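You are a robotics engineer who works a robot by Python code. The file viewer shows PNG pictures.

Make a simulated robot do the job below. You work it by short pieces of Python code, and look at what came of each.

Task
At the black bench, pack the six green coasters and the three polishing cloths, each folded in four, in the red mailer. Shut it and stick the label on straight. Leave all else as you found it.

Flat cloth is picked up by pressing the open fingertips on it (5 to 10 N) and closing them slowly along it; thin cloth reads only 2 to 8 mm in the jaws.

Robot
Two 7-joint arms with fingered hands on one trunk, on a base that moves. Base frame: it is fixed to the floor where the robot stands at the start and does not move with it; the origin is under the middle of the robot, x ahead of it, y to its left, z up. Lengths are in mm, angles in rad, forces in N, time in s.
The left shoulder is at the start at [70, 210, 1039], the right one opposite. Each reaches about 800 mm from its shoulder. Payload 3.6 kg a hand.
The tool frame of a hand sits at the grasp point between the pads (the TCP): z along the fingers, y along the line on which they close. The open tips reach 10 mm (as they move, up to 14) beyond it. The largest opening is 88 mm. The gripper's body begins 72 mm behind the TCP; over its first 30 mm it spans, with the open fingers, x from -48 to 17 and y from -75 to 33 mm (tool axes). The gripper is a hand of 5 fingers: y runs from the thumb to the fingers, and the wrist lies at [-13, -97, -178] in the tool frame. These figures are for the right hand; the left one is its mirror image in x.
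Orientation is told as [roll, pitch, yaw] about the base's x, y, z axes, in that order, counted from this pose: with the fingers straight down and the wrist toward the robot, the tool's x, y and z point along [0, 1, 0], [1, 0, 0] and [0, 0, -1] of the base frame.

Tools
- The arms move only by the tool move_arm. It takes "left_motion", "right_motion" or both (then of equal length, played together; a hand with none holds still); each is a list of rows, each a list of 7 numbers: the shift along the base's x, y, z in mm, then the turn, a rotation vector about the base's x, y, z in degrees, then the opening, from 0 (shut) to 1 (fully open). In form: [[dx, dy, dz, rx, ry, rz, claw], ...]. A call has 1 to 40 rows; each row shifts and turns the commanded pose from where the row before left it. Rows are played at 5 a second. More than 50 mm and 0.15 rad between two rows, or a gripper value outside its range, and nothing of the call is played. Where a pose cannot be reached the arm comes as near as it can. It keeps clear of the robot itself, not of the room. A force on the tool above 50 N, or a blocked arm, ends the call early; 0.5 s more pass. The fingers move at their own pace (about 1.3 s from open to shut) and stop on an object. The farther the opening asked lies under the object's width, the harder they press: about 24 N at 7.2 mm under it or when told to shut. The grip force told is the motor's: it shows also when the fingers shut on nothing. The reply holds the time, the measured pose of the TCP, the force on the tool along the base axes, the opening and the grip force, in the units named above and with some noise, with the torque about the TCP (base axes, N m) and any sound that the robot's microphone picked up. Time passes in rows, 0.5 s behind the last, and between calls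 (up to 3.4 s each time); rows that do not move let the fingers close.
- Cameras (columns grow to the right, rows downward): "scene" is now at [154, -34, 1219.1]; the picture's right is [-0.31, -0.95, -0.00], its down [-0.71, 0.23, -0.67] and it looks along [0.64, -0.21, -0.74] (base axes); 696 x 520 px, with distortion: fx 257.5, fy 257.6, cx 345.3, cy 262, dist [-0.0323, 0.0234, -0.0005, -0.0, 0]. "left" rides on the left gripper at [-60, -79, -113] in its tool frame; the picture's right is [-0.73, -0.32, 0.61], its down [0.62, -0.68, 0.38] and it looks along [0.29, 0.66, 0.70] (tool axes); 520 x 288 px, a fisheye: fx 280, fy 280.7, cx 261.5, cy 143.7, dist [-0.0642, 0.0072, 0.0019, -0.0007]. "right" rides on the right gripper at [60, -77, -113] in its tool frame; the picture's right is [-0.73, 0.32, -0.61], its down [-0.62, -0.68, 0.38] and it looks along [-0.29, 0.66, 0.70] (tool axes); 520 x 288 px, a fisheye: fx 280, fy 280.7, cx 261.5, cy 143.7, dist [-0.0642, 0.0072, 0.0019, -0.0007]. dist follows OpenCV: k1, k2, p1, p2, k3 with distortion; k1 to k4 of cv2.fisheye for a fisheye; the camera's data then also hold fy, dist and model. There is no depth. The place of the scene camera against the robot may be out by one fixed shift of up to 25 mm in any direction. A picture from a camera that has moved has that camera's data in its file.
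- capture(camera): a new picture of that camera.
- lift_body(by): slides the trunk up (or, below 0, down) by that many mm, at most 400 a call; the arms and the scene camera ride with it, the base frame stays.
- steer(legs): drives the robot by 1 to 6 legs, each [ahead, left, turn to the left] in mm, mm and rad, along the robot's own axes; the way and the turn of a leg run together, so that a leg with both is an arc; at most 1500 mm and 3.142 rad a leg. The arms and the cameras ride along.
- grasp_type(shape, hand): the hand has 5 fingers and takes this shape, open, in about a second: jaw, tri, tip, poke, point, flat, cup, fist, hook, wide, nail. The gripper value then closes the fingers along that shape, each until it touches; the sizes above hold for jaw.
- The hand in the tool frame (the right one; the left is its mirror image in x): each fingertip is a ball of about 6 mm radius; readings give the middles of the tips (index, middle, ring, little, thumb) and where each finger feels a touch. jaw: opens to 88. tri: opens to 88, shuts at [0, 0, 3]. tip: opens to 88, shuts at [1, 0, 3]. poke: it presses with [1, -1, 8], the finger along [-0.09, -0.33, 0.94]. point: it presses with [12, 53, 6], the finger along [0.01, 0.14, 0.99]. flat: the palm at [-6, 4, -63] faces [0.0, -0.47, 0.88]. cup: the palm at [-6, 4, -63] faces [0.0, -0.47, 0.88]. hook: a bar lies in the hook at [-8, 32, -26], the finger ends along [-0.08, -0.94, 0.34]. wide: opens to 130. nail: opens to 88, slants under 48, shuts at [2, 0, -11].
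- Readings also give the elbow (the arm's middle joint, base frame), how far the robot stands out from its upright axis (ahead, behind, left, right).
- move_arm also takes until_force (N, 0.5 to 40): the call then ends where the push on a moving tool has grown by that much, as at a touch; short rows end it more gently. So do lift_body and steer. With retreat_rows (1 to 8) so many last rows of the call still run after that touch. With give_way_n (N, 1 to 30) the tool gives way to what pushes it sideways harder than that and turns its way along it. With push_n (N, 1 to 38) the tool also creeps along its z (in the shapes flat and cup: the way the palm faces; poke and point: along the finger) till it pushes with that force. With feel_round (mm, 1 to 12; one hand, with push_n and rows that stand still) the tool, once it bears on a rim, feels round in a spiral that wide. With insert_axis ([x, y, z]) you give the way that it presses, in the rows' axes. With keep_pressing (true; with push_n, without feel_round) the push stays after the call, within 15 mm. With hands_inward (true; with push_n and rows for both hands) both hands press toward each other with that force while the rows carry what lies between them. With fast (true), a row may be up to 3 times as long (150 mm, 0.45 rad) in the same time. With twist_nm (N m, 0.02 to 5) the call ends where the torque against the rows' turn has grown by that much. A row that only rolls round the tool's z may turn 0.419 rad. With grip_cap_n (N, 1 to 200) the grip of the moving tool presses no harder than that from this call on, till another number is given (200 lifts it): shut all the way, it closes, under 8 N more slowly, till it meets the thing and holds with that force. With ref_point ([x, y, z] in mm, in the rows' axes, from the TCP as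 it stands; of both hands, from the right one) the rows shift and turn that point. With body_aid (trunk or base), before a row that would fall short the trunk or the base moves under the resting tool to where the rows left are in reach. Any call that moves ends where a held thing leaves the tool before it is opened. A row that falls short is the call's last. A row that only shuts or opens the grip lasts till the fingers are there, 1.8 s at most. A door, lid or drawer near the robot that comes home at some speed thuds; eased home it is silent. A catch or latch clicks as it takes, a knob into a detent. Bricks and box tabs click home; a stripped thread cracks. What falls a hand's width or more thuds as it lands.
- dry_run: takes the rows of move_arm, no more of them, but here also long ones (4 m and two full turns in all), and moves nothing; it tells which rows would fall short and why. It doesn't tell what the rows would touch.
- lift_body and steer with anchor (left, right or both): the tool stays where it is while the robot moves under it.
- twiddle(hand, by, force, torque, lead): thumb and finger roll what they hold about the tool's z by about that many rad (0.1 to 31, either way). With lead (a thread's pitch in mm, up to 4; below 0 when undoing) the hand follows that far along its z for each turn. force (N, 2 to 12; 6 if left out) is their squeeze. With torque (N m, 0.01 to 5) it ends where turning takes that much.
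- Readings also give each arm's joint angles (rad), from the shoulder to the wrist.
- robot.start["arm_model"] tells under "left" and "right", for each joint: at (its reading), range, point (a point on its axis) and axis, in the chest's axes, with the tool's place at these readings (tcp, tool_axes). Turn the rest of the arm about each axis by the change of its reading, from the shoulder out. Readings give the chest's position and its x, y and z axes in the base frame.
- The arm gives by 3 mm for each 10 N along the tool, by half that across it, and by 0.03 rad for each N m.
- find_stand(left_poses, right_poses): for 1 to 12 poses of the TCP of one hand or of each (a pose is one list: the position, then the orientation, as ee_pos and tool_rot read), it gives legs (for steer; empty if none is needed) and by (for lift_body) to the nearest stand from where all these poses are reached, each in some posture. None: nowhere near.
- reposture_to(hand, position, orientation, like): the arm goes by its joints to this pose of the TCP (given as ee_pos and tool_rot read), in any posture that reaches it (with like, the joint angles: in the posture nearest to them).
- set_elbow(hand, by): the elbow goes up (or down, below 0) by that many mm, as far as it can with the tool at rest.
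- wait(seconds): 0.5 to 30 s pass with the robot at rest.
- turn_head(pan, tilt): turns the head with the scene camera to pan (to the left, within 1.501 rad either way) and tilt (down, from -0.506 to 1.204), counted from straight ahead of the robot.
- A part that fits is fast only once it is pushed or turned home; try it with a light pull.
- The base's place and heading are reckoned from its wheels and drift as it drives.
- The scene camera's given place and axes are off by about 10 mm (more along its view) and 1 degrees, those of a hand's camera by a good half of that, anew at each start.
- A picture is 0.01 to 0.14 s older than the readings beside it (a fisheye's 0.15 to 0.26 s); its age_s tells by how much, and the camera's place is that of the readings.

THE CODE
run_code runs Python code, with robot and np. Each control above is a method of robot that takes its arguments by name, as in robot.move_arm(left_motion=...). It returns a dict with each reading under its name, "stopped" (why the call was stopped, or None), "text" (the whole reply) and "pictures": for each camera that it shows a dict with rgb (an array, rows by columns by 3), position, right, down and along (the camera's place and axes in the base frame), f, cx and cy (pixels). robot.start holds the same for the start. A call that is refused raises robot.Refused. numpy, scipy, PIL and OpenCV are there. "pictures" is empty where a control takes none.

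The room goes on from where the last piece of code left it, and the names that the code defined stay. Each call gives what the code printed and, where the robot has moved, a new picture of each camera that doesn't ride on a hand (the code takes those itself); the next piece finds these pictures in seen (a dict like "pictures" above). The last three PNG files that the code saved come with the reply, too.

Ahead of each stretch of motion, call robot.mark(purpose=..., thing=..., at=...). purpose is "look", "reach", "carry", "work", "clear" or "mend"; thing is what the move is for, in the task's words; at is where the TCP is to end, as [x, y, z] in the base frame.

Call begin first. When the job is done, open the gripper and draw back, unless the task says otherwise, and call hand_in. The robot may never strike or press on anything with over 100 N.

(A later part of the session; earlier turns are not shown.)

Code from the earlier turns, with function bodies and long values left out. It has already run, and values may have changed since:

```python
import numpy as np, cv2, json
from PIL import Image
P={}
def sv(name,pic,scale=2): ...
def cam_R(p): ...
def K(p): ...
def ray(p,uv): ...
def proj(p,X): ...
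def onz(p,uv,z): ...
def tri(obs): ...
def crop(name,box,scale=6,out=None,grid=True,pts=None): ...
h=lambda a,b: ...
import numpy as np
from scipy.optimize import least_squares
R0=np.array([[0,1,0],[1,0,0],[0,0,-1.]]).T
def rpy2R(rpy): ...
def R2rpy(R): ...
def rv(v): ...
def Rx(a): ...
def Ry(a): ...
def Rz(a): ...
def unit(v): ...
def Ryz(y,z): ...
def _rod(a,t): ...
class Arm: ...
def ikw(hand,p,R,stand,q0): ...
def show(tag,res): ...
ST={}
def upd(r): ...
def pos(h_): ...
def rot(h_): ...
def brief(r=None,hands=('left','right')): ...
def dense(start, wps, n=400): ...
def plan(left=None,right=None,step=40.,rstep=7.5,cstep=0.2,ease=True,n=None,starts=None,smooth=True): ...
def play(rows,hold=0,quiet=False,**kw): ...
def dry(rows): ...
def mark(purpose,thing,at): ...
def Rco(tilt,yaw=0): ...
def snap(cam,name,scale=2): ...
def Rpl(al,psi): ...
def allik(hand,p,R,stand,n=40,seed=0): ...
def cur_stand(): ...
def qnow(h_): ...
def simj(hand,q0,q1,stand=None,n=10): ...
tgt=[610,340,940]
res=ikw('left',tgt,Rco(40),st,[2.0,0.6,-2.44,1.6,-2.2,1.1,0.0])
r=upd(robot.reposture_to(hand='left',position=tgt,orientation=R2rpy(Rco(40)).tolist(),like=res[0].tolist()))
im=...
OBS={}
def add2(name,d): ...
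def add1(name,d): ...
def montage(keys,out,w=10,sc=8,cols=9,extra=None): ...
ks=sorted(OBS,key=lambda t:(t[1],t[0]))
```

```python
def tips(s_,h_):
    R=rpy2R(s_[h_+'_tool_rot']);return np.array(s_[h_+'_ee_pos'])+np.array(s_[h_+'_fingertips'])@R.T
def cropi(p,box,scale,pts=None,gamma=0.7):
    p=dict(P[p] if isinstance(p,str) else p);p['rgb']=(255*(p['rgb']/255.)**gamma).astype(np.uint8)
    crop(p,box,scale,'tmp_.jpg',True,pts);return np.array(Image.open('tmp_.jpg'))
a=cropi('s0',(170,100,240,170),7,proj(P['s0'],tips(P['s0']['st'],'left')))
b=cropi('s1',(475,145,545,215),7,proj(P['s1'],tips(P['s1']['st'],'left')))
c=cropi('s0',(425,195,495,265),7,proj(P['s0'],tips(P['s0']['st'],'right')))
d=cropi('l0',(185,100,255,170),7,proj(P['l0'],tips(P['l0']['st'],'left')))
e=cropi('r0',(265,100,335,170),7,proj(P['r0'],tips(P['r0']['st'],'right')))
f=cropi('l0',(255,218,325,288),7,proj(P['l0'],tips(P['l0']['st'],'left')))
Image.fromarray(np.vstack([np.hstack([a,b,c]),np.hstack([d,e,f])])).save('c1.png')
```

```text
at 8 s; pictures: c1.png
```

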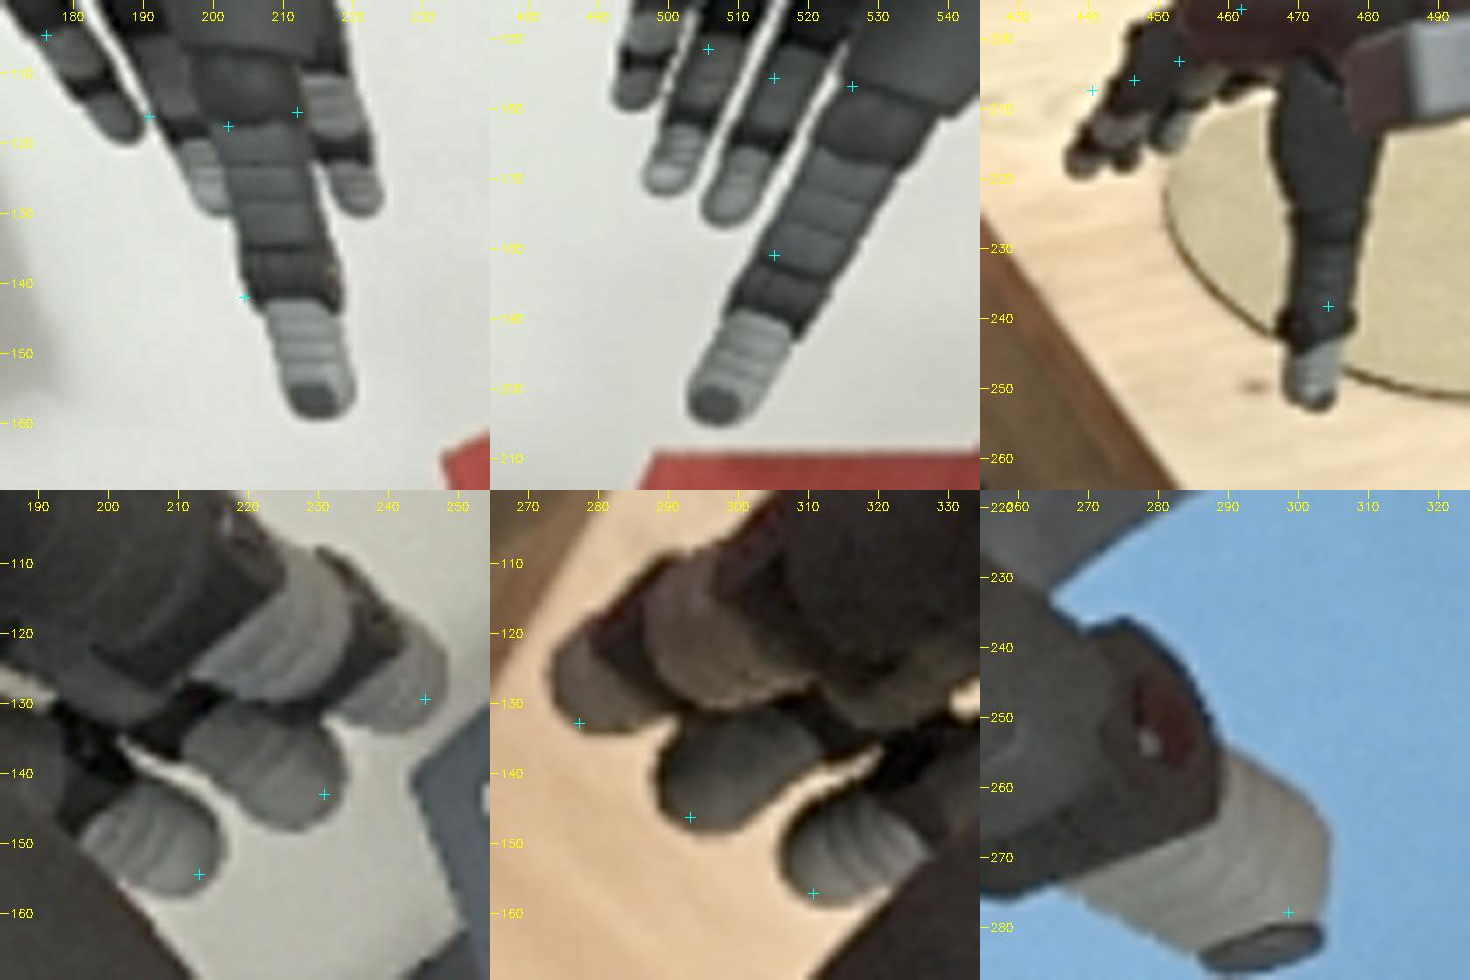

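```python
del OBS[('l0','yFR')],OBS[('s2','xFRT')]
def nudge(n,k,dx,dy): OBS[(n,k)]=OBS[(n,k)]+np.array([dx,dy])/8
for n,k,dx,dy in [('s1','bFL',2,-7),('l0','bFR',0,-10),('s0','bFR',0,-4),('s1','bFR',1,-6),('s2','bFR',1,-4),('s0','bNL',-2,5),('s0','bNR',0,3),('s1','bNR',0,3),('s2','bNR',-4,9),('s2','lNR',-6,9),('s2','lNL',-3,15),('s0','lNL',-4,5),('s1','lNR',0,5),('s0','lNR',4,3),('l0','wL',-10,-4),('s0','wL',-4,0),('s1','wL',-1,-8),('s2','wL',-3,-7),('r2','wR',-2,3),('s0','wR',2,-2),('l2','yFL',-2,-9),('l2','yFR',2,-3),('s0','yFR',1,-6),('s0','yNR',-3,5),('s1','yNR',-5,5),('s2','yNR',0,10),('l0','lidTL',-12,10),('s0','lidTL',-2,-7),('l2','rackNL',0,-5),('s1','rackNL',0,-8),('s0','rackNL',-3,4),('r0','xFRB',0,6),('r2','xFRB',-3,10),('s0','xFRB',-12,0),('s0','xFRT',0,6),('r0','xFRT',-6,4)]: nudge(n,k,dx,dy)
KN=[]
def kn(n,h_,i,uv): KN.append((n,tips(P[n]['st'],h_)[i],np.array(uv,float)))
for a in [('s0','left',0,(220.5,127)),('s0','left',3,(186.5,116.5)),('s0','left',2,(200.5,127)),('s0','left',4,(215,154.5)),('s0','right',0,(439,217)),('s0','right',1,(445.3,216)),('s0','right',4,(471.7,249.5)),
 ('s1','left',3,(495,157)),('s1','left',2,(499.7,169)),('s1','left',1,(508.3,173.3)),('s1','left',4,(507.5,200)),
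 ('l0','left',0,(240.5,126.5)),('l0','left',1,(226,140.3)),('l0','left',2,(208.5,149.7)),('l0','left',4,(295,274)),
 ('r0','right',0,(281.5,126.5)),('r0','right',1,(296.5,140.5)),('r0','right',2,(314,151.3))]: kn(*a)
CAL=np.zeros(21)
def cor(p,kind,c=None):
    c=CAL if c is None else c
    o={'s':0,'l':9,'r':15}[kind];R=cam_R(p);q=dict(p)
    q['position']=p['position']+R@c[o+3:o+6]
    if kind=='s':
        q['position']=q['position']+Rz(np.degrees(p['st']['robot x, y, heading'][2]))@c[6:9]
    R2=R@rv(c[o:o+3]);q['right'],q['down'],q['along']=R2.T
    return q
def C(n): return cor(P[n],n[0])
FLAT={'bFR','bFL','bNL','bNR','yFR','yNR','yNL','yFL'}
PT={}
def ba(zprior=None):
    global CAL
    names=sorted({k for (n,k) in OBS if sum(1 for (n2,k2) in OBS if k2==k)>1})
    X0=np.array([PT[k] if k in PT else tri([(C(n),u) for (n,k2),u in OBS.items() if k2==k])[0] for k in names])
    idx={k:i for i,k in enumerate(names)}
    views=sorted({n for n,k in OBS}|{a[0] for a in KN})
    sig=np.r_[[.7]*3,6,6,10,[14]*3,[.45]*3,3,3,5,[.45]*3,3,3,5]
    byv={n:[(idx[k],u) for (n2,k),u in OBS.items() if n2==n and k in idx] for n in views}
    def f(x,detail=False):
        c=x[:21];z0=x[21];V=x[22:22+6*len(views)].reshape(-1,6);X=x[22+6*len(views):].reshape(-1,3);res=[c/sig,(V/np.array([.08,.08,.08,.6,.6,.6])).ravel()];det={}
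        for j,n in enumerate(views):
            q=cor(P[n],n[0],c);R2=cam_R(q)@rv(V[j,:3]);q['right'],q['down'],q['along']=R2.T;q['position']=q['position']+V[j,3:]
            if byv[n]:
                e=np.atleast_2d(proj(q,X[[i for i,u in byv[n]]]))-np.array([u for i,u in byv[n]]);res.append(e.ravel()/.6)
                for (i,u),ee in zip(byv[n],e):det[(n,names[i])]=ee
            for m,(n2,Y,u) in enumerate(KN):
                if n2==n:
                    e=proj(q,Y)-u;res.append(e/(0.8 if n[0]=='s' else 1.5));det[(n,'kn%d'%m)]=e
        res.append(np.array([(X[idx[k],2]-z0)/1.2 for k in FLAT if k in idx]))
        if zprior:res.append([(z0-zprior[0])/zprior[1]])
        return det if detail else np.concatenate(res)
    o=least_squares(f,np.r_[CAL,750,np.zeros(6*len(views)),X0.ravel()],loss='soft_l1',f_scale=1.5,max_nfev=40)
    CAL=o.x[:21]
    for k,X in zip(names,o.x[22+6*len(views):].reshape(-1,3)):PT[k]=X
    det=f(o.x,True)
    print('CAL',np.round(CAL,2).tolist(),'z0',o.x[21].round(1),'rms',np.sqrt(np.mean([e@e for e in det.values()])).round(2))
    print('bad',[(k,e.round(1).tolist()) for k,e in det.items() if np.linalg.norm(e)>1.5])
    return o.x[21]
z0=ba()
for k,v in PT.items():print(k,v)
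```

```text
CAL [0.25, 0.54, -1.09, 1.74, 0.07, -8.0, 7.01, 6.15, 12.83, -0.25, 0.14, -0.02, 2.4, 1.32, -1.26, -0.54, -0.39, -0.23, -1.26, 2.06, 0.14] z0 784.2 rms 0.53
bad [(('l0', 'kn13'), [0.5, 1.7]), (('l0', 'kn14'), [-2.5, -0.3]), (('s0', 'hR'), [-1.7, -0.8])]
bFL [701.2 279.6 784.4]
bFR [678.7  31.6 784.4]
bNL [448.4 300.9 784.2]
bNR [428.7  53.5 784.3]
benchR [ 407.3 -342.3  774.6]
blueB [883.3 593.9 770.6]
hR [ 630.9 -290.5  858.1]
lFL [817.2 125.8 858.5]
lFR [810.   49.9 861.8]
lNL [705.9 129.6 854.4]
lNR [692.6  50.9 862.7]
lidTL [ 646.1  -29.9 1035.2]
pur [ 764.4  249.2 1120.1]
rackNL [739.6 455.6 814. ]
wL [ 649.1   32.9 1004.7]
wR [ 629.6 -346.9 1005.4]
xFLT [462.  -12.7 856.8]
xFRB [ 451.1 -286.8  781. ]
xFRT [ 451.7 -284.7  854.1]
yFL [709.9 557.1 783.9]
yFR [697.8 309.4 784. ]
yNL [456.5 571.8 784.1]
yNR [444.4 322.5 784.1]
at 8 s; pictures: none, as the robot has not moved
```

```python
print('stool feet s0',onz(C('s0'),[h(501,903),h(654,851)],0))
print('stool feet s1',onz(C('s1'),[h(657,865),h(791,971)],0))
print('stool feet s2',onz(C('s2'),[h(657,878),h(785,978)],0))
print('bucket rim centre',tri([(C('s1'),h(569,931)),(C('s2'),h(576,940))]))
print('bucket rim near-base pt',tri([(C('s1'),h(617,920)),(C('s2'),h(622,930))]))
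print('bucket bottom',onz(C('s1'),h(580,945),5),onz(C('s2'),h(586,951),5))
print('base bolt',tri([(C('s1'),h(638,999)),(C('s2'),h(640,1004))]))
for z in (100,150,200):
    print(z,'bucket',onz(C('s2'),[h(530,950),h(575,886),h(622,930),h(575,996)],z).round().tolist())
for z in (200,280):
    print(z,'base',onz(C('s0'),[h(520,1035),h(560,980),h(640,938),h(720,914),h(790,940),h(822,1015)],z).round().tolist())
    print(z,'base',onz(C('s2'),[h(567,1035),h(590,1000),h(630,980),h(670,990),h(722,1035)],z).round().tolist())
crop('s2',(240,400,420,520),6,'c1.png')
def onplane(p,uv,pt,nrm):
    d=np.atleast_2d(ray(p,uv));nrm=np.array(nrm,float);t=((np.array(pt)-p['position'])@nrm)/(d@nrm)
    X=p['position']+d*t[:,None];return X if len(X)>1 else X[0]
print('rail root',tri([(C('s2'),(468,87)),(C('l0'),h(115,92))]))
print('purple top right',tri([(C('s2'),(429.5,88)),(C('l0'),h(48,218))]))
print(onplane(C('s2'),[(334,76),(335,133.5),(413,147),(430,86),(418,140.5),(316,75),(455,94)],[770,250,1100],[1,-0.07,0]))
```

```text
stool feet s0 [[378.2 265.9   0. ]
 [375.1 -41.2   0. ]]
stool feet s1 [[378.1 257.    0. ]
 [371.1 -49.6   0. ]]
stool feet s2 [[372.5 255.7   0. ]
 [369.6 -50.7   0. ]]
bucket rim centre (array([189.3, 286.9, 228.7]), array([0.1, 0.1]))
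bucket rim near-base pt (array([232.3, 214.7, 326.9]), array([0.7, 0.7]))
bucket bottom [192.6 305.4   5. ] [194.6 304.8   5. ]
base bolt (array([187.3, 160.7,  90.7]), array([0.3, 0.3]))
100 bucket [[138.0, 376.0, 100.0], [257.0, 372.0, 100.0], [251.0, 250.0, 100.0], [135.0, 264.0, 100.0]]
150 bucket [[138.0, 363.0, 150.0], [253.0, 359.0, 150.0], [247.0, 242.0, 150.0], [135.0, 255.0, 150.0]]
200 bucket [[139.0, 350.0, 200.0], [249.0, 346.0, 200.0], [243.0, 234.0, 200.0], [136.0, 247.0, 200.0]]
200 base [[179.0, 201.0, 200.0], [219.0, 139.0, 200.0], [231.0, 12.0, 200.0], [222.0, -119.0, 200.0], [158.0, -214.0, 200.0], [66.0, -223.0, 200.0]]
200 base [[96.0, 228.0, 200.0], [145.0, 223.0, 200.0], [198.0, 183.0, 200.0], [223.0, 120.0, 200.0], [224.0, 23.0, 200.0]]
280 base [[177.0, 183.0, 280.0], [214.0, 126.0, 280.0], [225.0, 9.0, 280.0], [217.0, -112.0, 280.0], [158.0, -200.0, 280.0], [73.0, -208.0, 280.0]]
280 base [[100.0, 216.0, 280.0], [146.0, 212.0, 280.0], [195.0, 174.0, 280.0], [218.0, 116.0, 280.0], [218.0, 25.0, 280.0]]
rail root (array([ 879.3,  187.8, 1227.9]), array([2.7, 2.7]))
purple top right (array([ 788.5,  247.2, 1230.8]), array([2.8, 2.8]))
[[ 786.4  485.  1235.2]
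 [ 786.3  483.2 1104.1]
 [ 770.1  251.7 1117.6]
 [ 769.3  240.2 1239.6]
 [ 769.5  242.7 1134.1]
 [ 790.5  542.7 1232.4]
 [ 765.6  186.8 1232. ]]
at 8 s; pictures: c1.png
```

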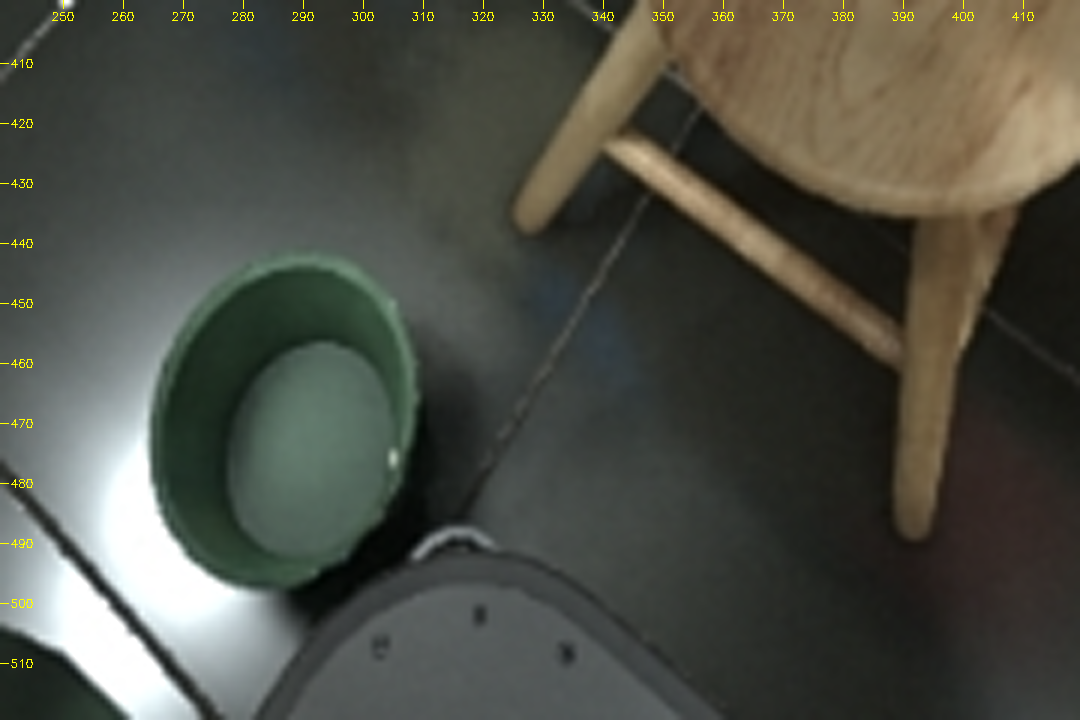

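```python
print('wheel',[onz(C('s2'),(316,488),z).round().tolist() for z in (50,100,150)])
print('dresser corner',tri([(C('s0'),h(926,556)),(C('r2'),h(297,562))]))
stand=(97,-31,10,1119)
def best(tag,hand,p,R,stand,n=30,k=2):
    o=allik(hand,p,R,stand,n)
    print(tag,len(o))
    for mg,res in o[:k]: show('   %.2f'%mg,res)
best('pick6','left',[790,450,865],Rco(45),stand)
best('place','left',[550,-175,830],Rpl(30,-90),stand)
def Rrail(be,ph):
    b=np.radians(be);p=np.radians(ph)
    return Ryz([np.cos(b),0,np.sin(b)],np.cos(p)*np.array([np.sin(b),0,-np.cos(b)])+np.sin(p)*np.array([0,1,0]))
for cz in (1250,1330,1400):
    s_=(97,-31,10,cz)
    best(f'railR {cz}','right',[785,262,1230],Rrail(40,25),s_,k=1)
    best(f'railL {cz}','left',[797,450,1230],Rrail(35,0),s_,k=1)
rows=plan(right=[([315,-455,1000],Rz(10)@R0,1)])
dry(rows)
```

```text
wheel [[211.0, 198.0, 50.0], [209.0, 193.0, 100.0], [206.0, 187.0, 150.0]]
dresser corner (array([ 387.8, -352.8,  847.1]), array([0.4, 0.4]))
pick6 12
   0.47 [1.32, 0.53, -1.55, 0.84, 0.49, -0.94, 2.44] err 0 0 elbow [ 371.  364. 1050.] wrist [655. 353. 982.]
   0.46 [0.91, 0.15, -0.04, 0.84, -0.45, -0.95, 1.74] err 0 0 elbow [373. 278. 957.] wrist [655. 353. 982.]
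place 7
   0.35 [1.38, -0.05, -1.73, 1.38, -1.59, 1.01, -0.34] err 0 0 elbow [ 429.  196. 1059.] wrist [ 537.  -69. 1003.]
   0.30 [1.29, -0.04, -1.61, 1.38, -1.71, 1.11, -0.35] err 0 0 elbow [ 423.  198. 1034.] wrist [ 537.  -69. 1003.]
railR 1250 8
   0.18 [1.54, -0.23, -1.34, 0.78, 0.17, -0.87, 1.56] err 0 0 elbow [ 471.  -79. 1250.] wrist [ 611.  175. 1287.]
railL 1250 21
   0.50 [1.25, 0.48, -0.25, 0.89, 0.83, -0.91, -0.34] err 0 0 elbow [ 370.  369. 1191.] wrist [ 616.  463. 1320.]
railR 1330 9
   0.17 [1.57, -0.23, -1.78, 0.78, 0.25, -0.81, 1.95] err 0 0 elbow [ 471.  -79. 1325.] wrist [ 611.  175. 1287.]
railL 1330 18
   0.60 [1.07, 0.45, -0.15, 0.93, 0.82, -0.82, -0.43] err 0 0 elbow [ 359.  360. 1223.] wrist [ 616.  463. 1320.]
railR 1400 10
   0.13 [1.4, -0.27, -1.76, 0.66, 0.04, -0.75, 2.04] err 0 0 elbow [ 459.  -68. 1348.] wrist [ 611.  175. 1287.]
railL 1400 16
   0.85 [1.12, 0.68, -0.85, 0.88, 1.32, -0.42, -0.3] err 0 0 elbow [ 329.  402. 1308.] wrist [ 616.  463. 1320.]
6 rows; every row is in reach
right fingertips at the last pose, as now bent (base frame): [[362.0, -442.0, 999.0], [365.0, -455.0, 998.0], [367.0, -469.0, 1001.0], [368.0, -482.0, 1017.0], [265.0, -464.0, 999.0]]
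at 8 s; pictures: scene
```

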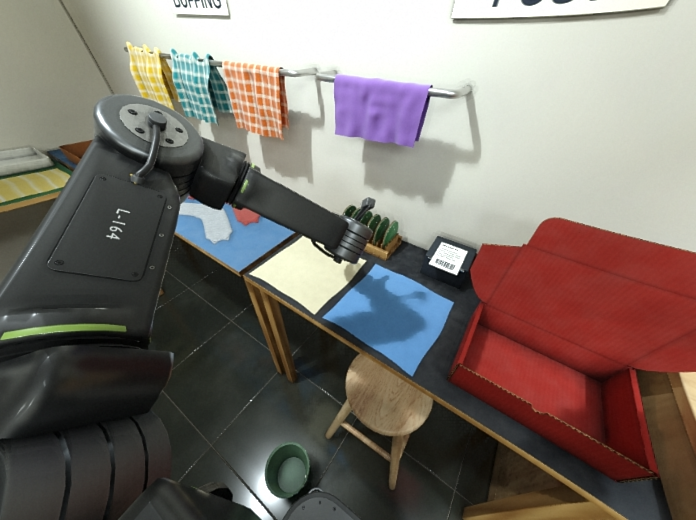

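```python
rows=plan(left=[([625,228,955],Rco(42,-10),0.3)],right=[([315,-455,1000],Rz(10)@R0,1)])
d=dry(rows)
if 'would fall short' not in d['text']:
    mark('reach','the green coasters',[625,228,955])
    play(rows)
    mark('reach','the green coasters',[671,303,955])
    r=upd(robot.steer(legs=[[92,-38,0.1745]])); brief(r); print(r['robot x, y, heading'],r['chest position'],r['left_fingertips'])
    snap('scene','s3');snap('left','l3');snap('right','r3')
```

```text
6 rows; every row is in reach
left fingertips at the last pose, as now bent (base frame): [[638.0, 276.0, 957.0], [630.0, 278.0, 946.0], [618.0, 280.0, 938.0], [597.0, 281.0, 939.0], [617.0, 179.0, 954.0]]
right fingertips at the last pose, as now bent (base frame): [[362.0, -442.0, 999.0], [365.0, -455.0, 998.0], [367.0, -469.0, 1001.0], [368.0, -482.0, 1017.0], [265.0, -464.0, 999.0]]
t 10.6 stopped: None
  left [624.5, 227.3, 955.3] [-0.836, 0.002, 1.398] F [1.0, 1.2, 1.7] w 26.5 gf 0.0 q [2.04, 0.56, -2.37, 1.86, -2.33, 1.33, 0.07] elb [321.0, 355.0, 1223.0]
  right [314.5, -454.8, 1000.9] [0.002, -0.002, 0.173] F [0.0, 0.6, 0.7] w 87.6 gf 0.0 q [0.97, 2.27, -1.06, 2.22, 2.02, -0.72, -0.22] elb [-68.0, -462.0, 1231.0]
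  ! left joints allow a turn about the tool's z of: [0.524, -5.585]
  ! right joints allow a turn about the tool's z of: [2.618, -1.047]
t 12.4 stopped: None
  left [668.0, 302.8, 955.4] [-0.836, 0.002, 1.573] F [1.0, 1.6, 1.9] w 26.5 gf 0.1 q [2.04, 0.56, -2.37, 1.86, -2.33, 1.33, 0.07] elb [347.0, 376.0, 1223.0]
  right [479.9, -423.0, 1001.2] [0.002, -0.004, 0.347] F [-0.5, 0.2, 1.0] w 87.6 gf 0.0 q [0.97, 2.27, -1.07, 2.23, 2.02, -0.72, -0.23] elb [105.0, -496.0, 1231.0]
[92.3, -27.4, 0.173] [93.8, -29.9, 1118.4] [[-5.1, 18.9, 3.5], [8.5, 19.3, 4.8], [23.2, 19.5, 0.3], [35.6, 21.9, -11.0], [-0.3, -19.8, 2.1]]
at 12 s; pictures: scene, s3.png, l3.png, r3.png
```

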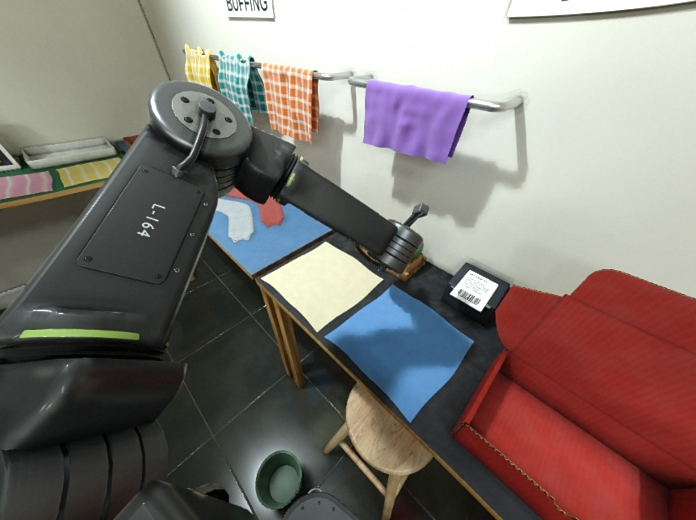

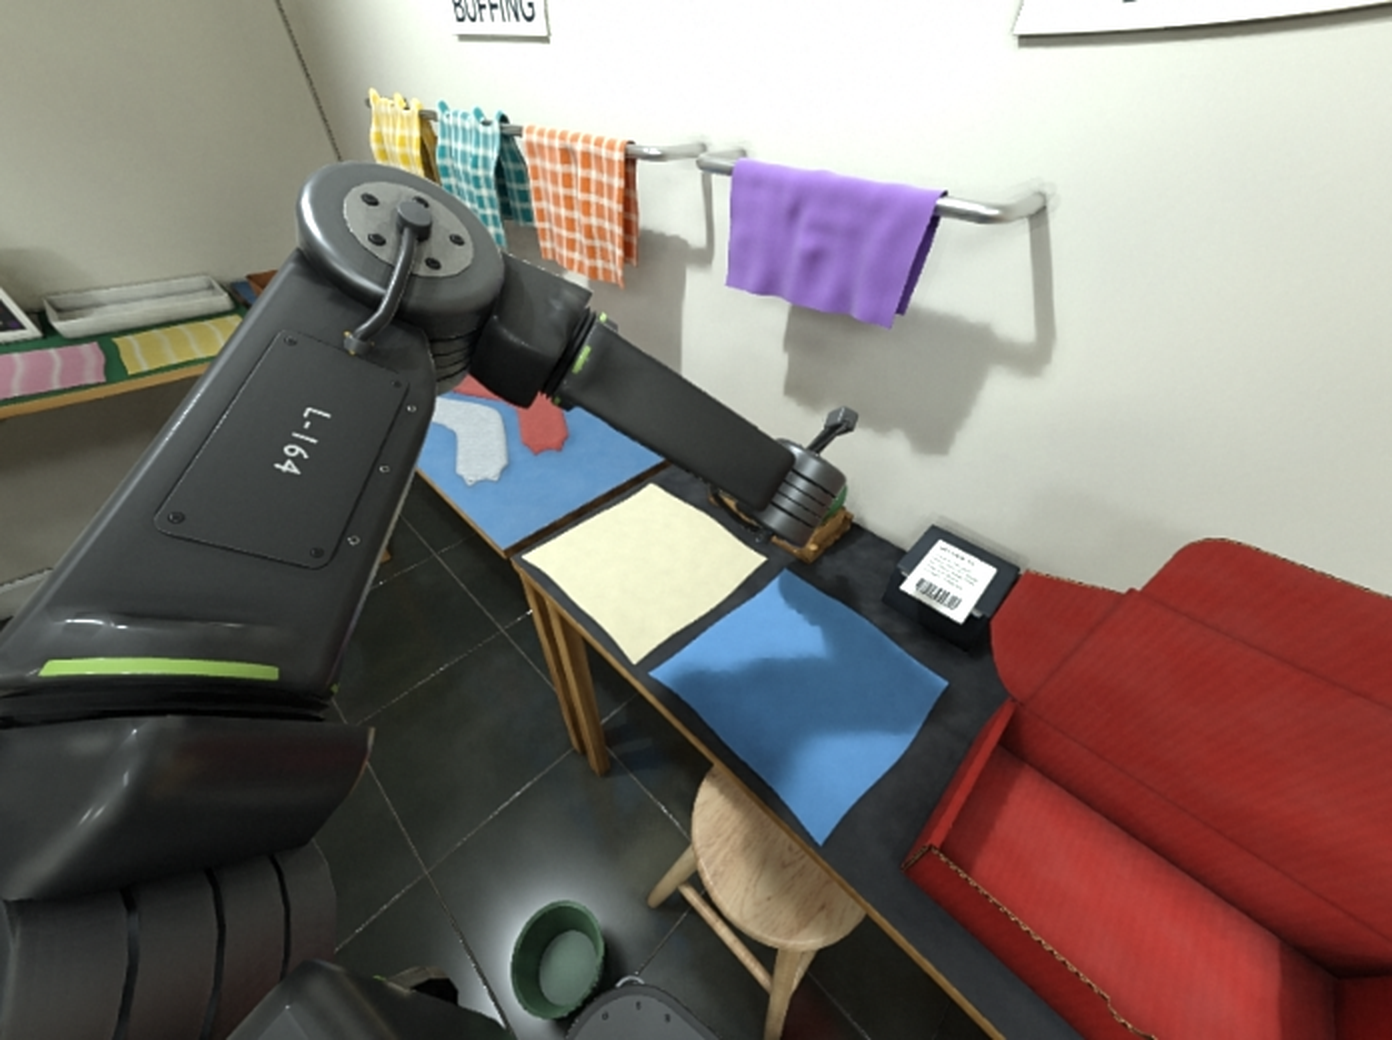

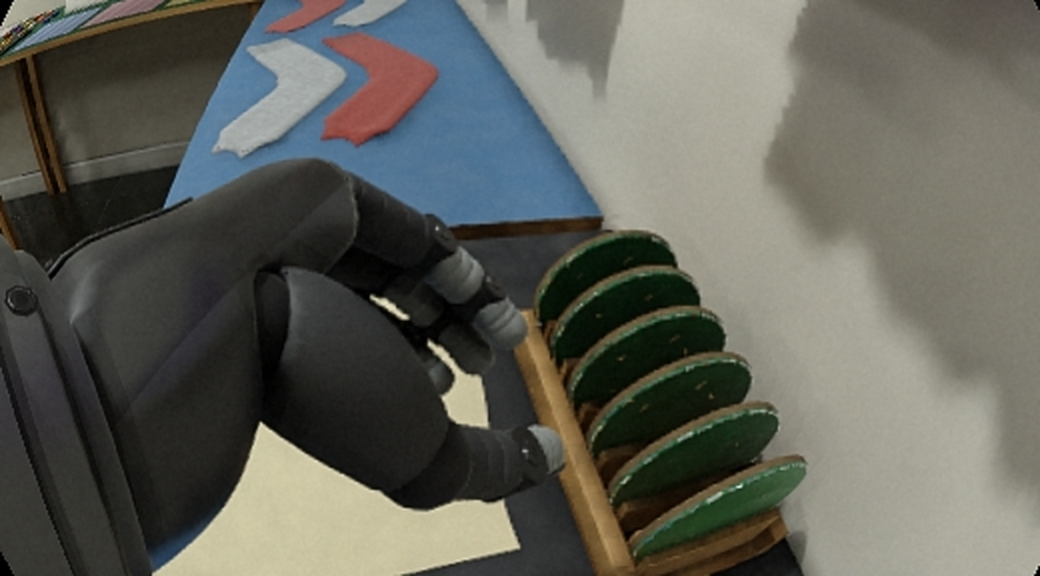

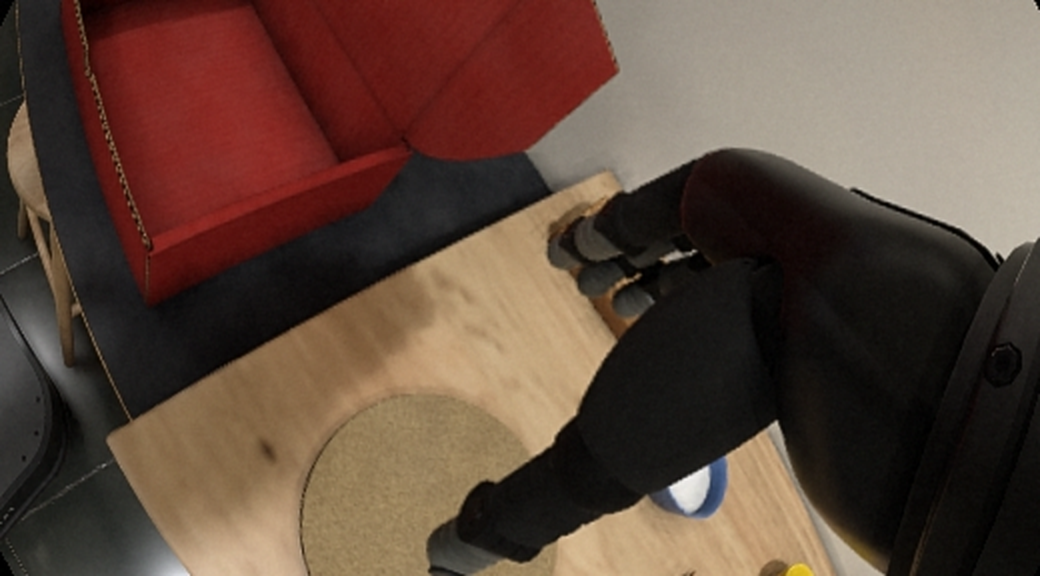

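```python
mark('look','the red mailer and the rack',pos('left'))
r=upd(robot.turn_head(pan=-0.05,tilt=0.88))
snap('scene','s4');snap('left','l4',0)
Image.fromarray(cropi('l4',(215,95,415,288),7,proj(C('l4'),tips(ST,'left')),0.8)).save('c1.png')
```

```text
at 14 s; pictures: scene, s4.png, c1.png
```

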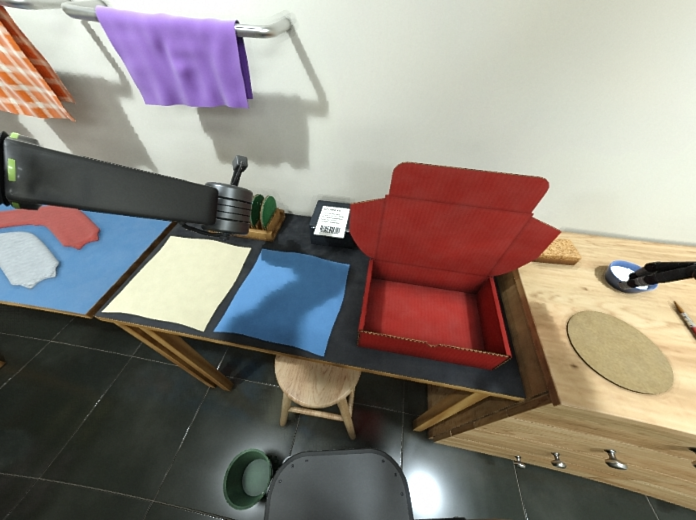

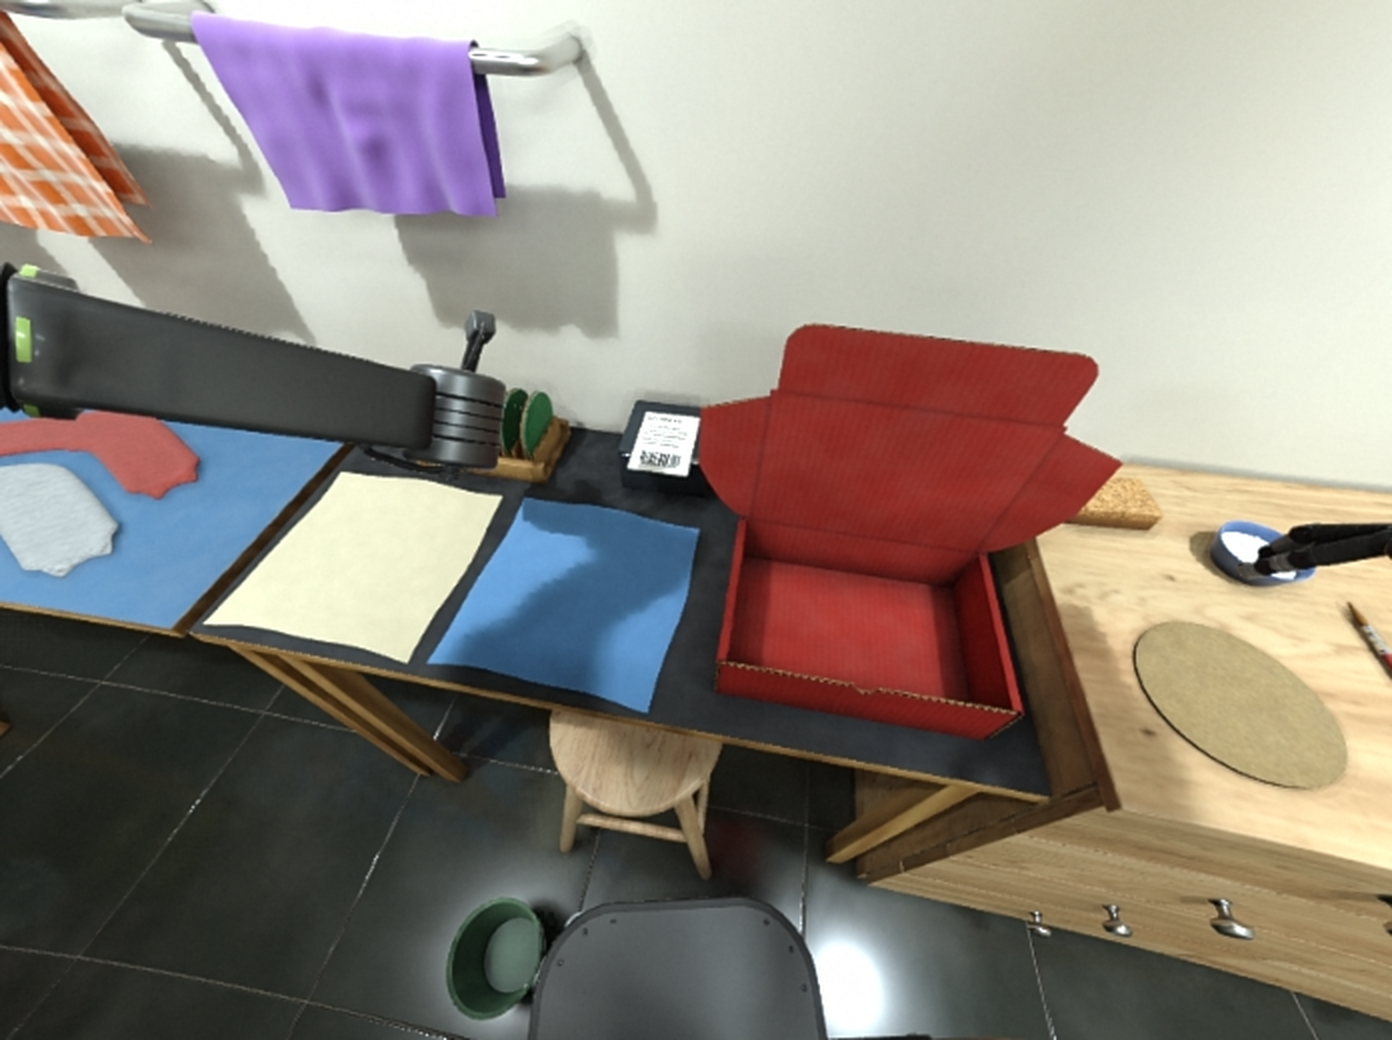

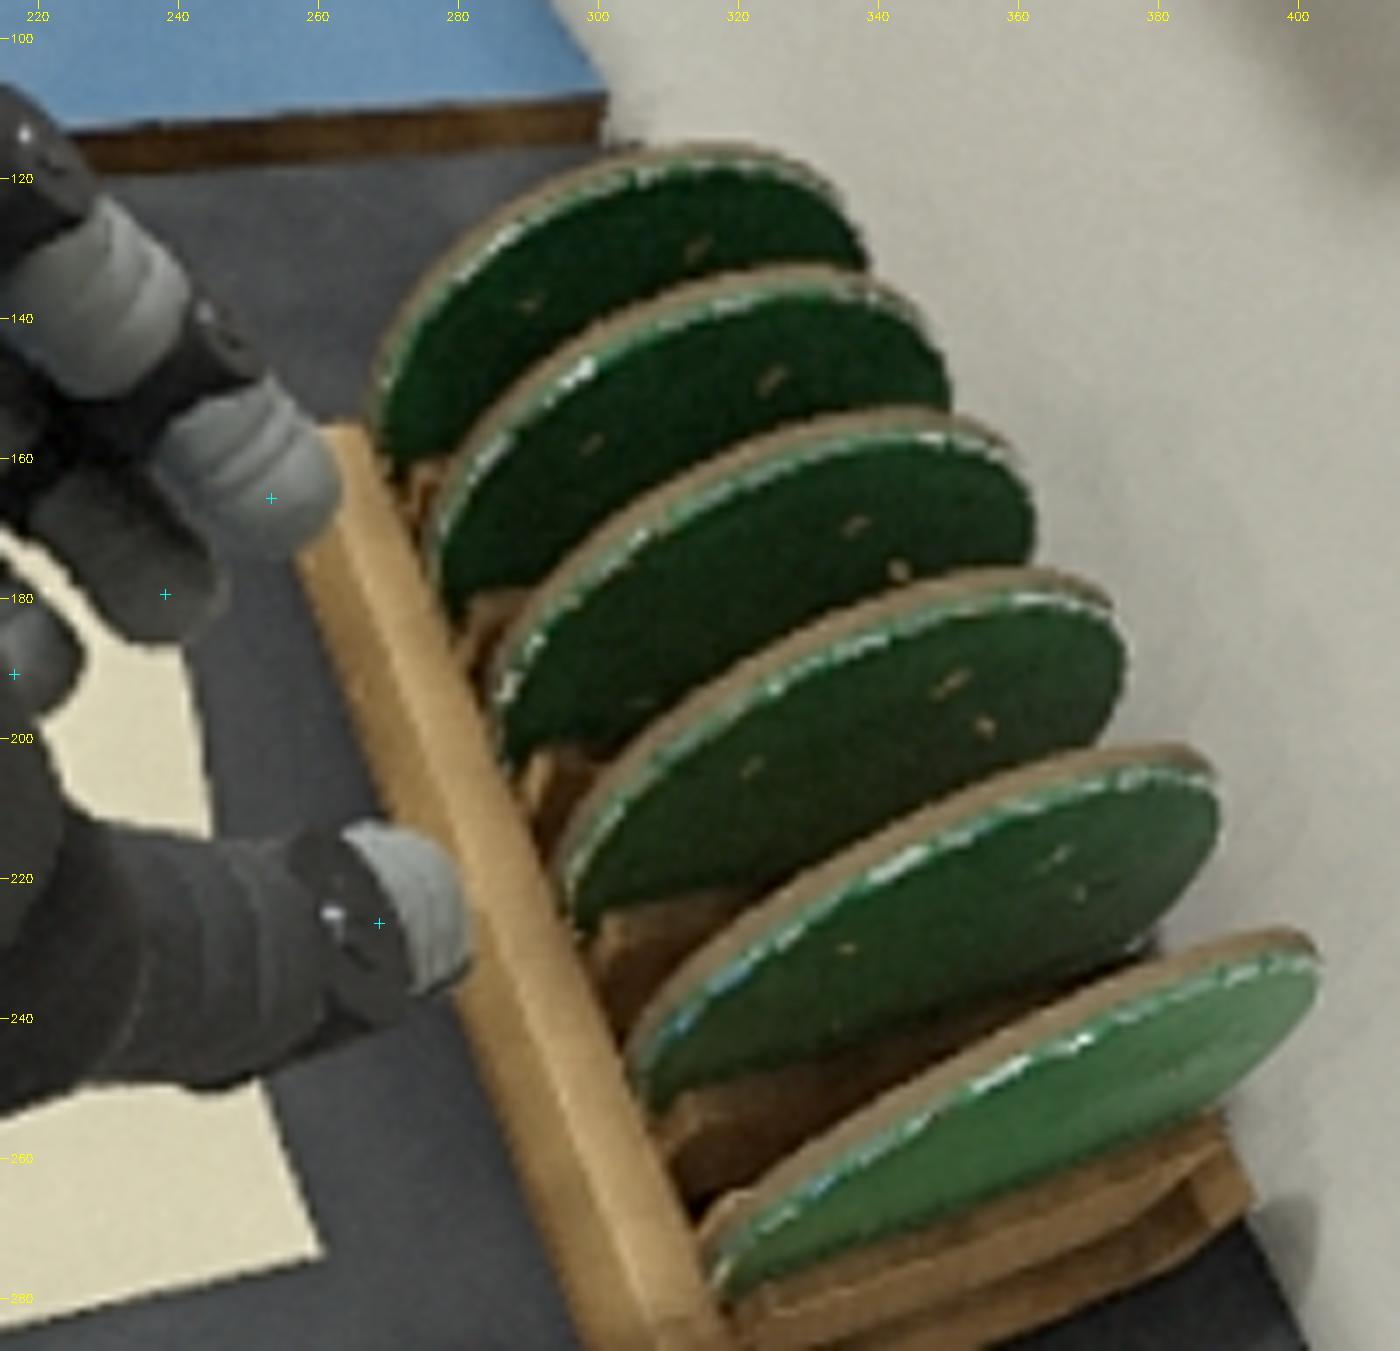

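```python
add2('s3',dict(bFR=(949,685),bFL=(784,571),bNL=(649,675),bNR=(822,846),yFR=(768,557),yNR=(634,664),yNL=(519,558),yFL=(653,483),lNL=(900,589),lNR=(962,622),lFL=(939,540),lFR=(997,566),wL=(1027,572),pur=(891,328),xFLT=(928,846),purB=(903,316),purL=(725,286)))
add2('s4',dict(bFR=(700,529),bFL=(525,498),bNL=(428,662),bNR=(648,711),yFR=(503,496),yNR=(407,661),yNL=(203,624),yFL=(340,471),lNL=(628,471),lNR=(688,476),lFL=(645,411),lFR=(699,417),wL=(700,408),wR=(1122,463),pur=(496,216),xFLT=(723,661),xFRT=(1018,714),xFRB=(984,738),purB=(506,198),purL=(291,208),benchR=(1051,796),lidTL=(770,390),lidTR=(1066,427),dres=(1113,811)))
add1('s2',dict(purB=(418,140.5),purL=(335,133.7)))
add1('l4',dict(yFR=(260.8,273.5),blueB=(301.5,107.7)))
add2('r3',dict(xFRT=(148,246),xFRB=(150,304),wR=(619,70),dres=(106,438)))
add2('s0',dict(dres=(926,556)))
ks=[k for k in sorted(OBS,key=lambda t:(t[0],t[1])) if k[0] in('s3','s4','r3','l4')]
montage(ks,'c1.png',cols=8)
```

```text
at 14 s; pictures: c1.png
```

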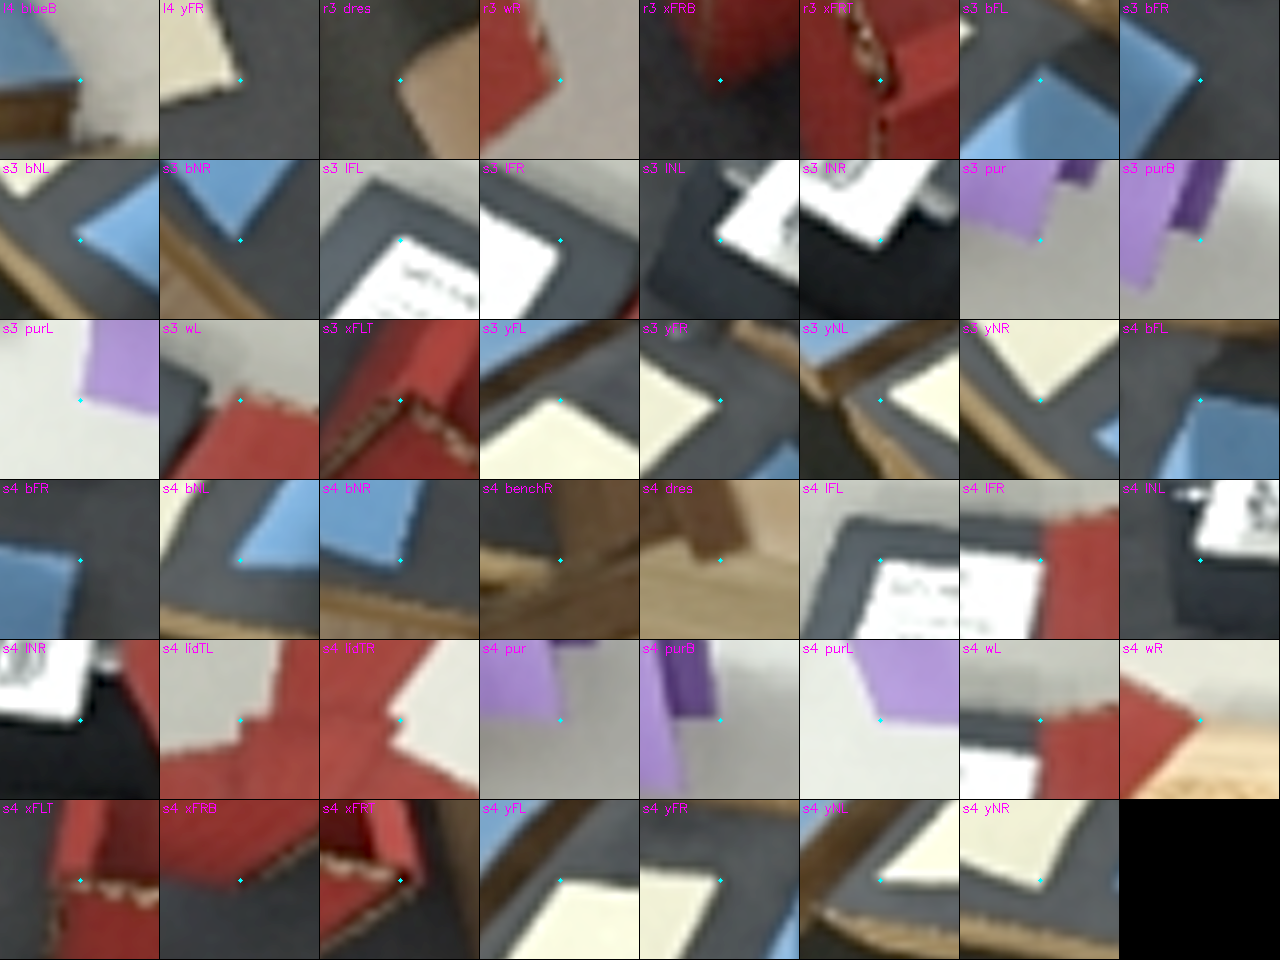

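```python
for n,k,dx,dy in [('l4','blueB',0,3),('r3','dres',-2,5),('r3','wR',2,3),('r3','xFRB',0,15),('r3','xFRT',2,10),('s3','bFL',2,-17),('s3','bFR',-1,-11),('s3','bNL',-7,-7),('s3','bNR',-7,2),('s3','lFL',0,-5),('s3','lFR',2,10),('s3','lNL',-5,-5),('s3','lNR',0,11),('s3','pur',-2,4),('s3','purB',-1,-4),('s3','purL',2,0),('s3','wL',-1,-5),('s3','yFL',-4,-6),('s3','yFR',1,5),('s3','yNL',4,-5),('s3','yNR',-1,2),('s4','bFL',0,-5),('s4','bFR',-2,-4),('s4','bNL',-10,5),('s4','bNR',-1,8),('s4','dres',30,-11),('s4','lNL',-5,-12),('s4','lNR',-2,3),('s4','pur',5,0),('s4','purB',-3,-4),('s4','yFR',1,-5),('s4','yNR',0,10),('s4','yNL',-3,0),('s4','lidTR',3,0),('s4','benchR',-6,-4)]: nudge(n,k,dx,dy)
del OBS[('s4','lFR')]
for i,u in ((0,(253,164.3)),(1,(237.3,177))): kn('l4','left',i,u)
ODO=np.zeros(3)
OLD={'s0','s1','s2','l0','l2','l2b','r0','r2'}
def odo(q,o):
    q=dict(q);Rm=Rz(o[2]);q['position']=Rm@q['position']+np.array([o[0],o[1],0])
    for k in('right','down','along'):q[k]=Rm@q[k]
    return q
def C(n):
    q=cor(P[n],n[0]);return odo(q,ODO) if n in OLD else q
def ba(zprior=None):
    global CAL,ODO
    names=sorted({k for (n,k) in OBS if sum(1 for (n2,k2) in OBS if k2==k)>1})
    X0=np.array([PT[k] if k in PT else tri([(C(n),u) for (n,k2),u in OBS.items() if k2==k])[0] for k in names])
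    idx={k:i for i,k in enumerate(names)}
    views=sorted({n for n,k in OBS}|{a[0] for a in KN})
    sig=np.r_[[.7]*3,6,6,10,[14]*3,[.45]*3,3,3,5,[.45]*3,3,3,5]
    byv={n:[(idx[k],u) for (n2,k),u in OBS.items() if n2==n and k in idx] for n in views}
    nv=len(views)
    def f(x,detail=False):
        c=x[:21];z0=x[21];od=x[22:25];V=x[25:25+6*nv].reshape(-1,6);X=x[25+6*nv:].reshape(-1,3);res=[c/sig,od/np.array([5,5,.4]),(V/np.array([.08,.08,.08,.6,.6,.6])).ravel()];det={}
        for j,n in enumerate(views):
            q=cor(P[n],n[0],c);R2=cam_R(q)@rv(V[j,:3]);q['right'],q['down'],q['along']=R2.T;q['position']=q['position']+V[j,3:]
            for m,(n2,Y,u) in enumerate(KN):
                if n2==n:
                    e=proj(q,Y)-u;res.append(e/(0.8 if n[0]=='s' else 1.5));det[(n,'kn%d'%m)]=e
            if n in OLD:q=odo(q,od)
            if byv[n]:
                e=np.atleast_2d(proj(q,X[[i for i,u in byv[n]]]))-np.array([u for i,u in byv[n]]);res.append(e.ravel()/.6)
                for (i,u),ee in zip(byv[n],e):det[(n,names[i])]=ee
        res.append(np.array([(X[idx[k],2]-z0)/1.2 for k in FLAT if k in idx]))
        if zprior:res.append([(z0-zprior[0])/zprior[1]])
        return det if detail else np.concatenate(res)
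    o=least_squares(f,np.r_[CAL,780,ODO,np.zeros(6*nv),X0.ravel()],loss='soft_l1',f_scale=1.5,max_nfev=25)
    CAL=o.x[:21];ODO=o.x[22:25]
    for k,X in zip(names,o.x[25+6*nv:].reshape(-1,3)):PT[k]=X
    det=f(o.x,True)
    cov=np.linalg.inv(o.jac.T@o.jac)
    print('CAL',np.round(CAL,2).tolist(),'ODO',np.round(ODO,2).tolist(),'z0',o.x[21].round(1),'+-',np.sqrt(cov[21,21]).round(1),'rms',np.sqrt(np.mean([e@e for e in det.values()])).round(2))
    print('bad',[(k,e.round(1).tolist()) for k,e in det.items() if np.linalg.norm(e)>1.5])
    return o.x[21]
z0=ba()
print({k:v.round(1).tolist() for k,v in PT.items()})
```

```text
CAL [0.31, 0.46, -1.19, 2.44, -1.5, -9.9, 7.11, 5.64, 10.13, 0.01, -0.08, -0.21, 3.39, 2.51, -0.64, -0.44, -0.2, -0.28, -1.95, 2.45, 1.85] ODO [-2.07, 0.5, -0.1] z0 781.8 +- 2.0 rms 0.56
bad [(('l0', 'kn14'), [-3.6, -0.2]), (('s0', 'hR'), [-1.9, -0.7])]
{'bFL': [701.7, 280.3, 782.0], 'bFR': [680.0, 31.0, 782.0], 'bNL': [447.7, 302.2, 781.9], 'bNR': [428.3, 53.2, 781.9], 'benchR': [406.3, -343.6, 773.7], 'blueB': [881.3, 593.9, 771.5], 'hR': [631.0, -292.0, 856.5], 'lFL': [820.5, 126.7, 855.8], 'lFR': [813.0, 49.8, 859.4], 'lNL': [707.0, 129.7, 852.5], 'lNR': [699.0, 50.8, 857.1], 'lidTL': [644.5, -30.3, 1034.8], 'pur': [760.5, 248.0, 1120.6], 'rackNL': [740.2, 457.2, 812.2], 'wL': [647.4, 32.3, 1004.6], 'wR': [628.9, -348.4, 1004.9], 'xFLT': [461.8, -13.3, 854.7], 'xFRB': [450.4, -288.6, 779.4], 'xFRT': [449.6, -285.8, 854.6], 'yFL': [710.3, 560.4, 781.6], 'yFR': [699.3, 310.1, 781.5], 'yNL': [455.9, 574.2, 781.8], 'yNR': [444.1, 323.6, 781.6], 'dres': [383.2, -351.8, 848.4], 'lidTR': [633.9, -286.3, 1033.5], 'purB': [786.5, 248.1, 1128.2], 'purL': [769.1, 472.7, 1109.3]}
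at 14 s; pictures: none, as the robot has not moved
```

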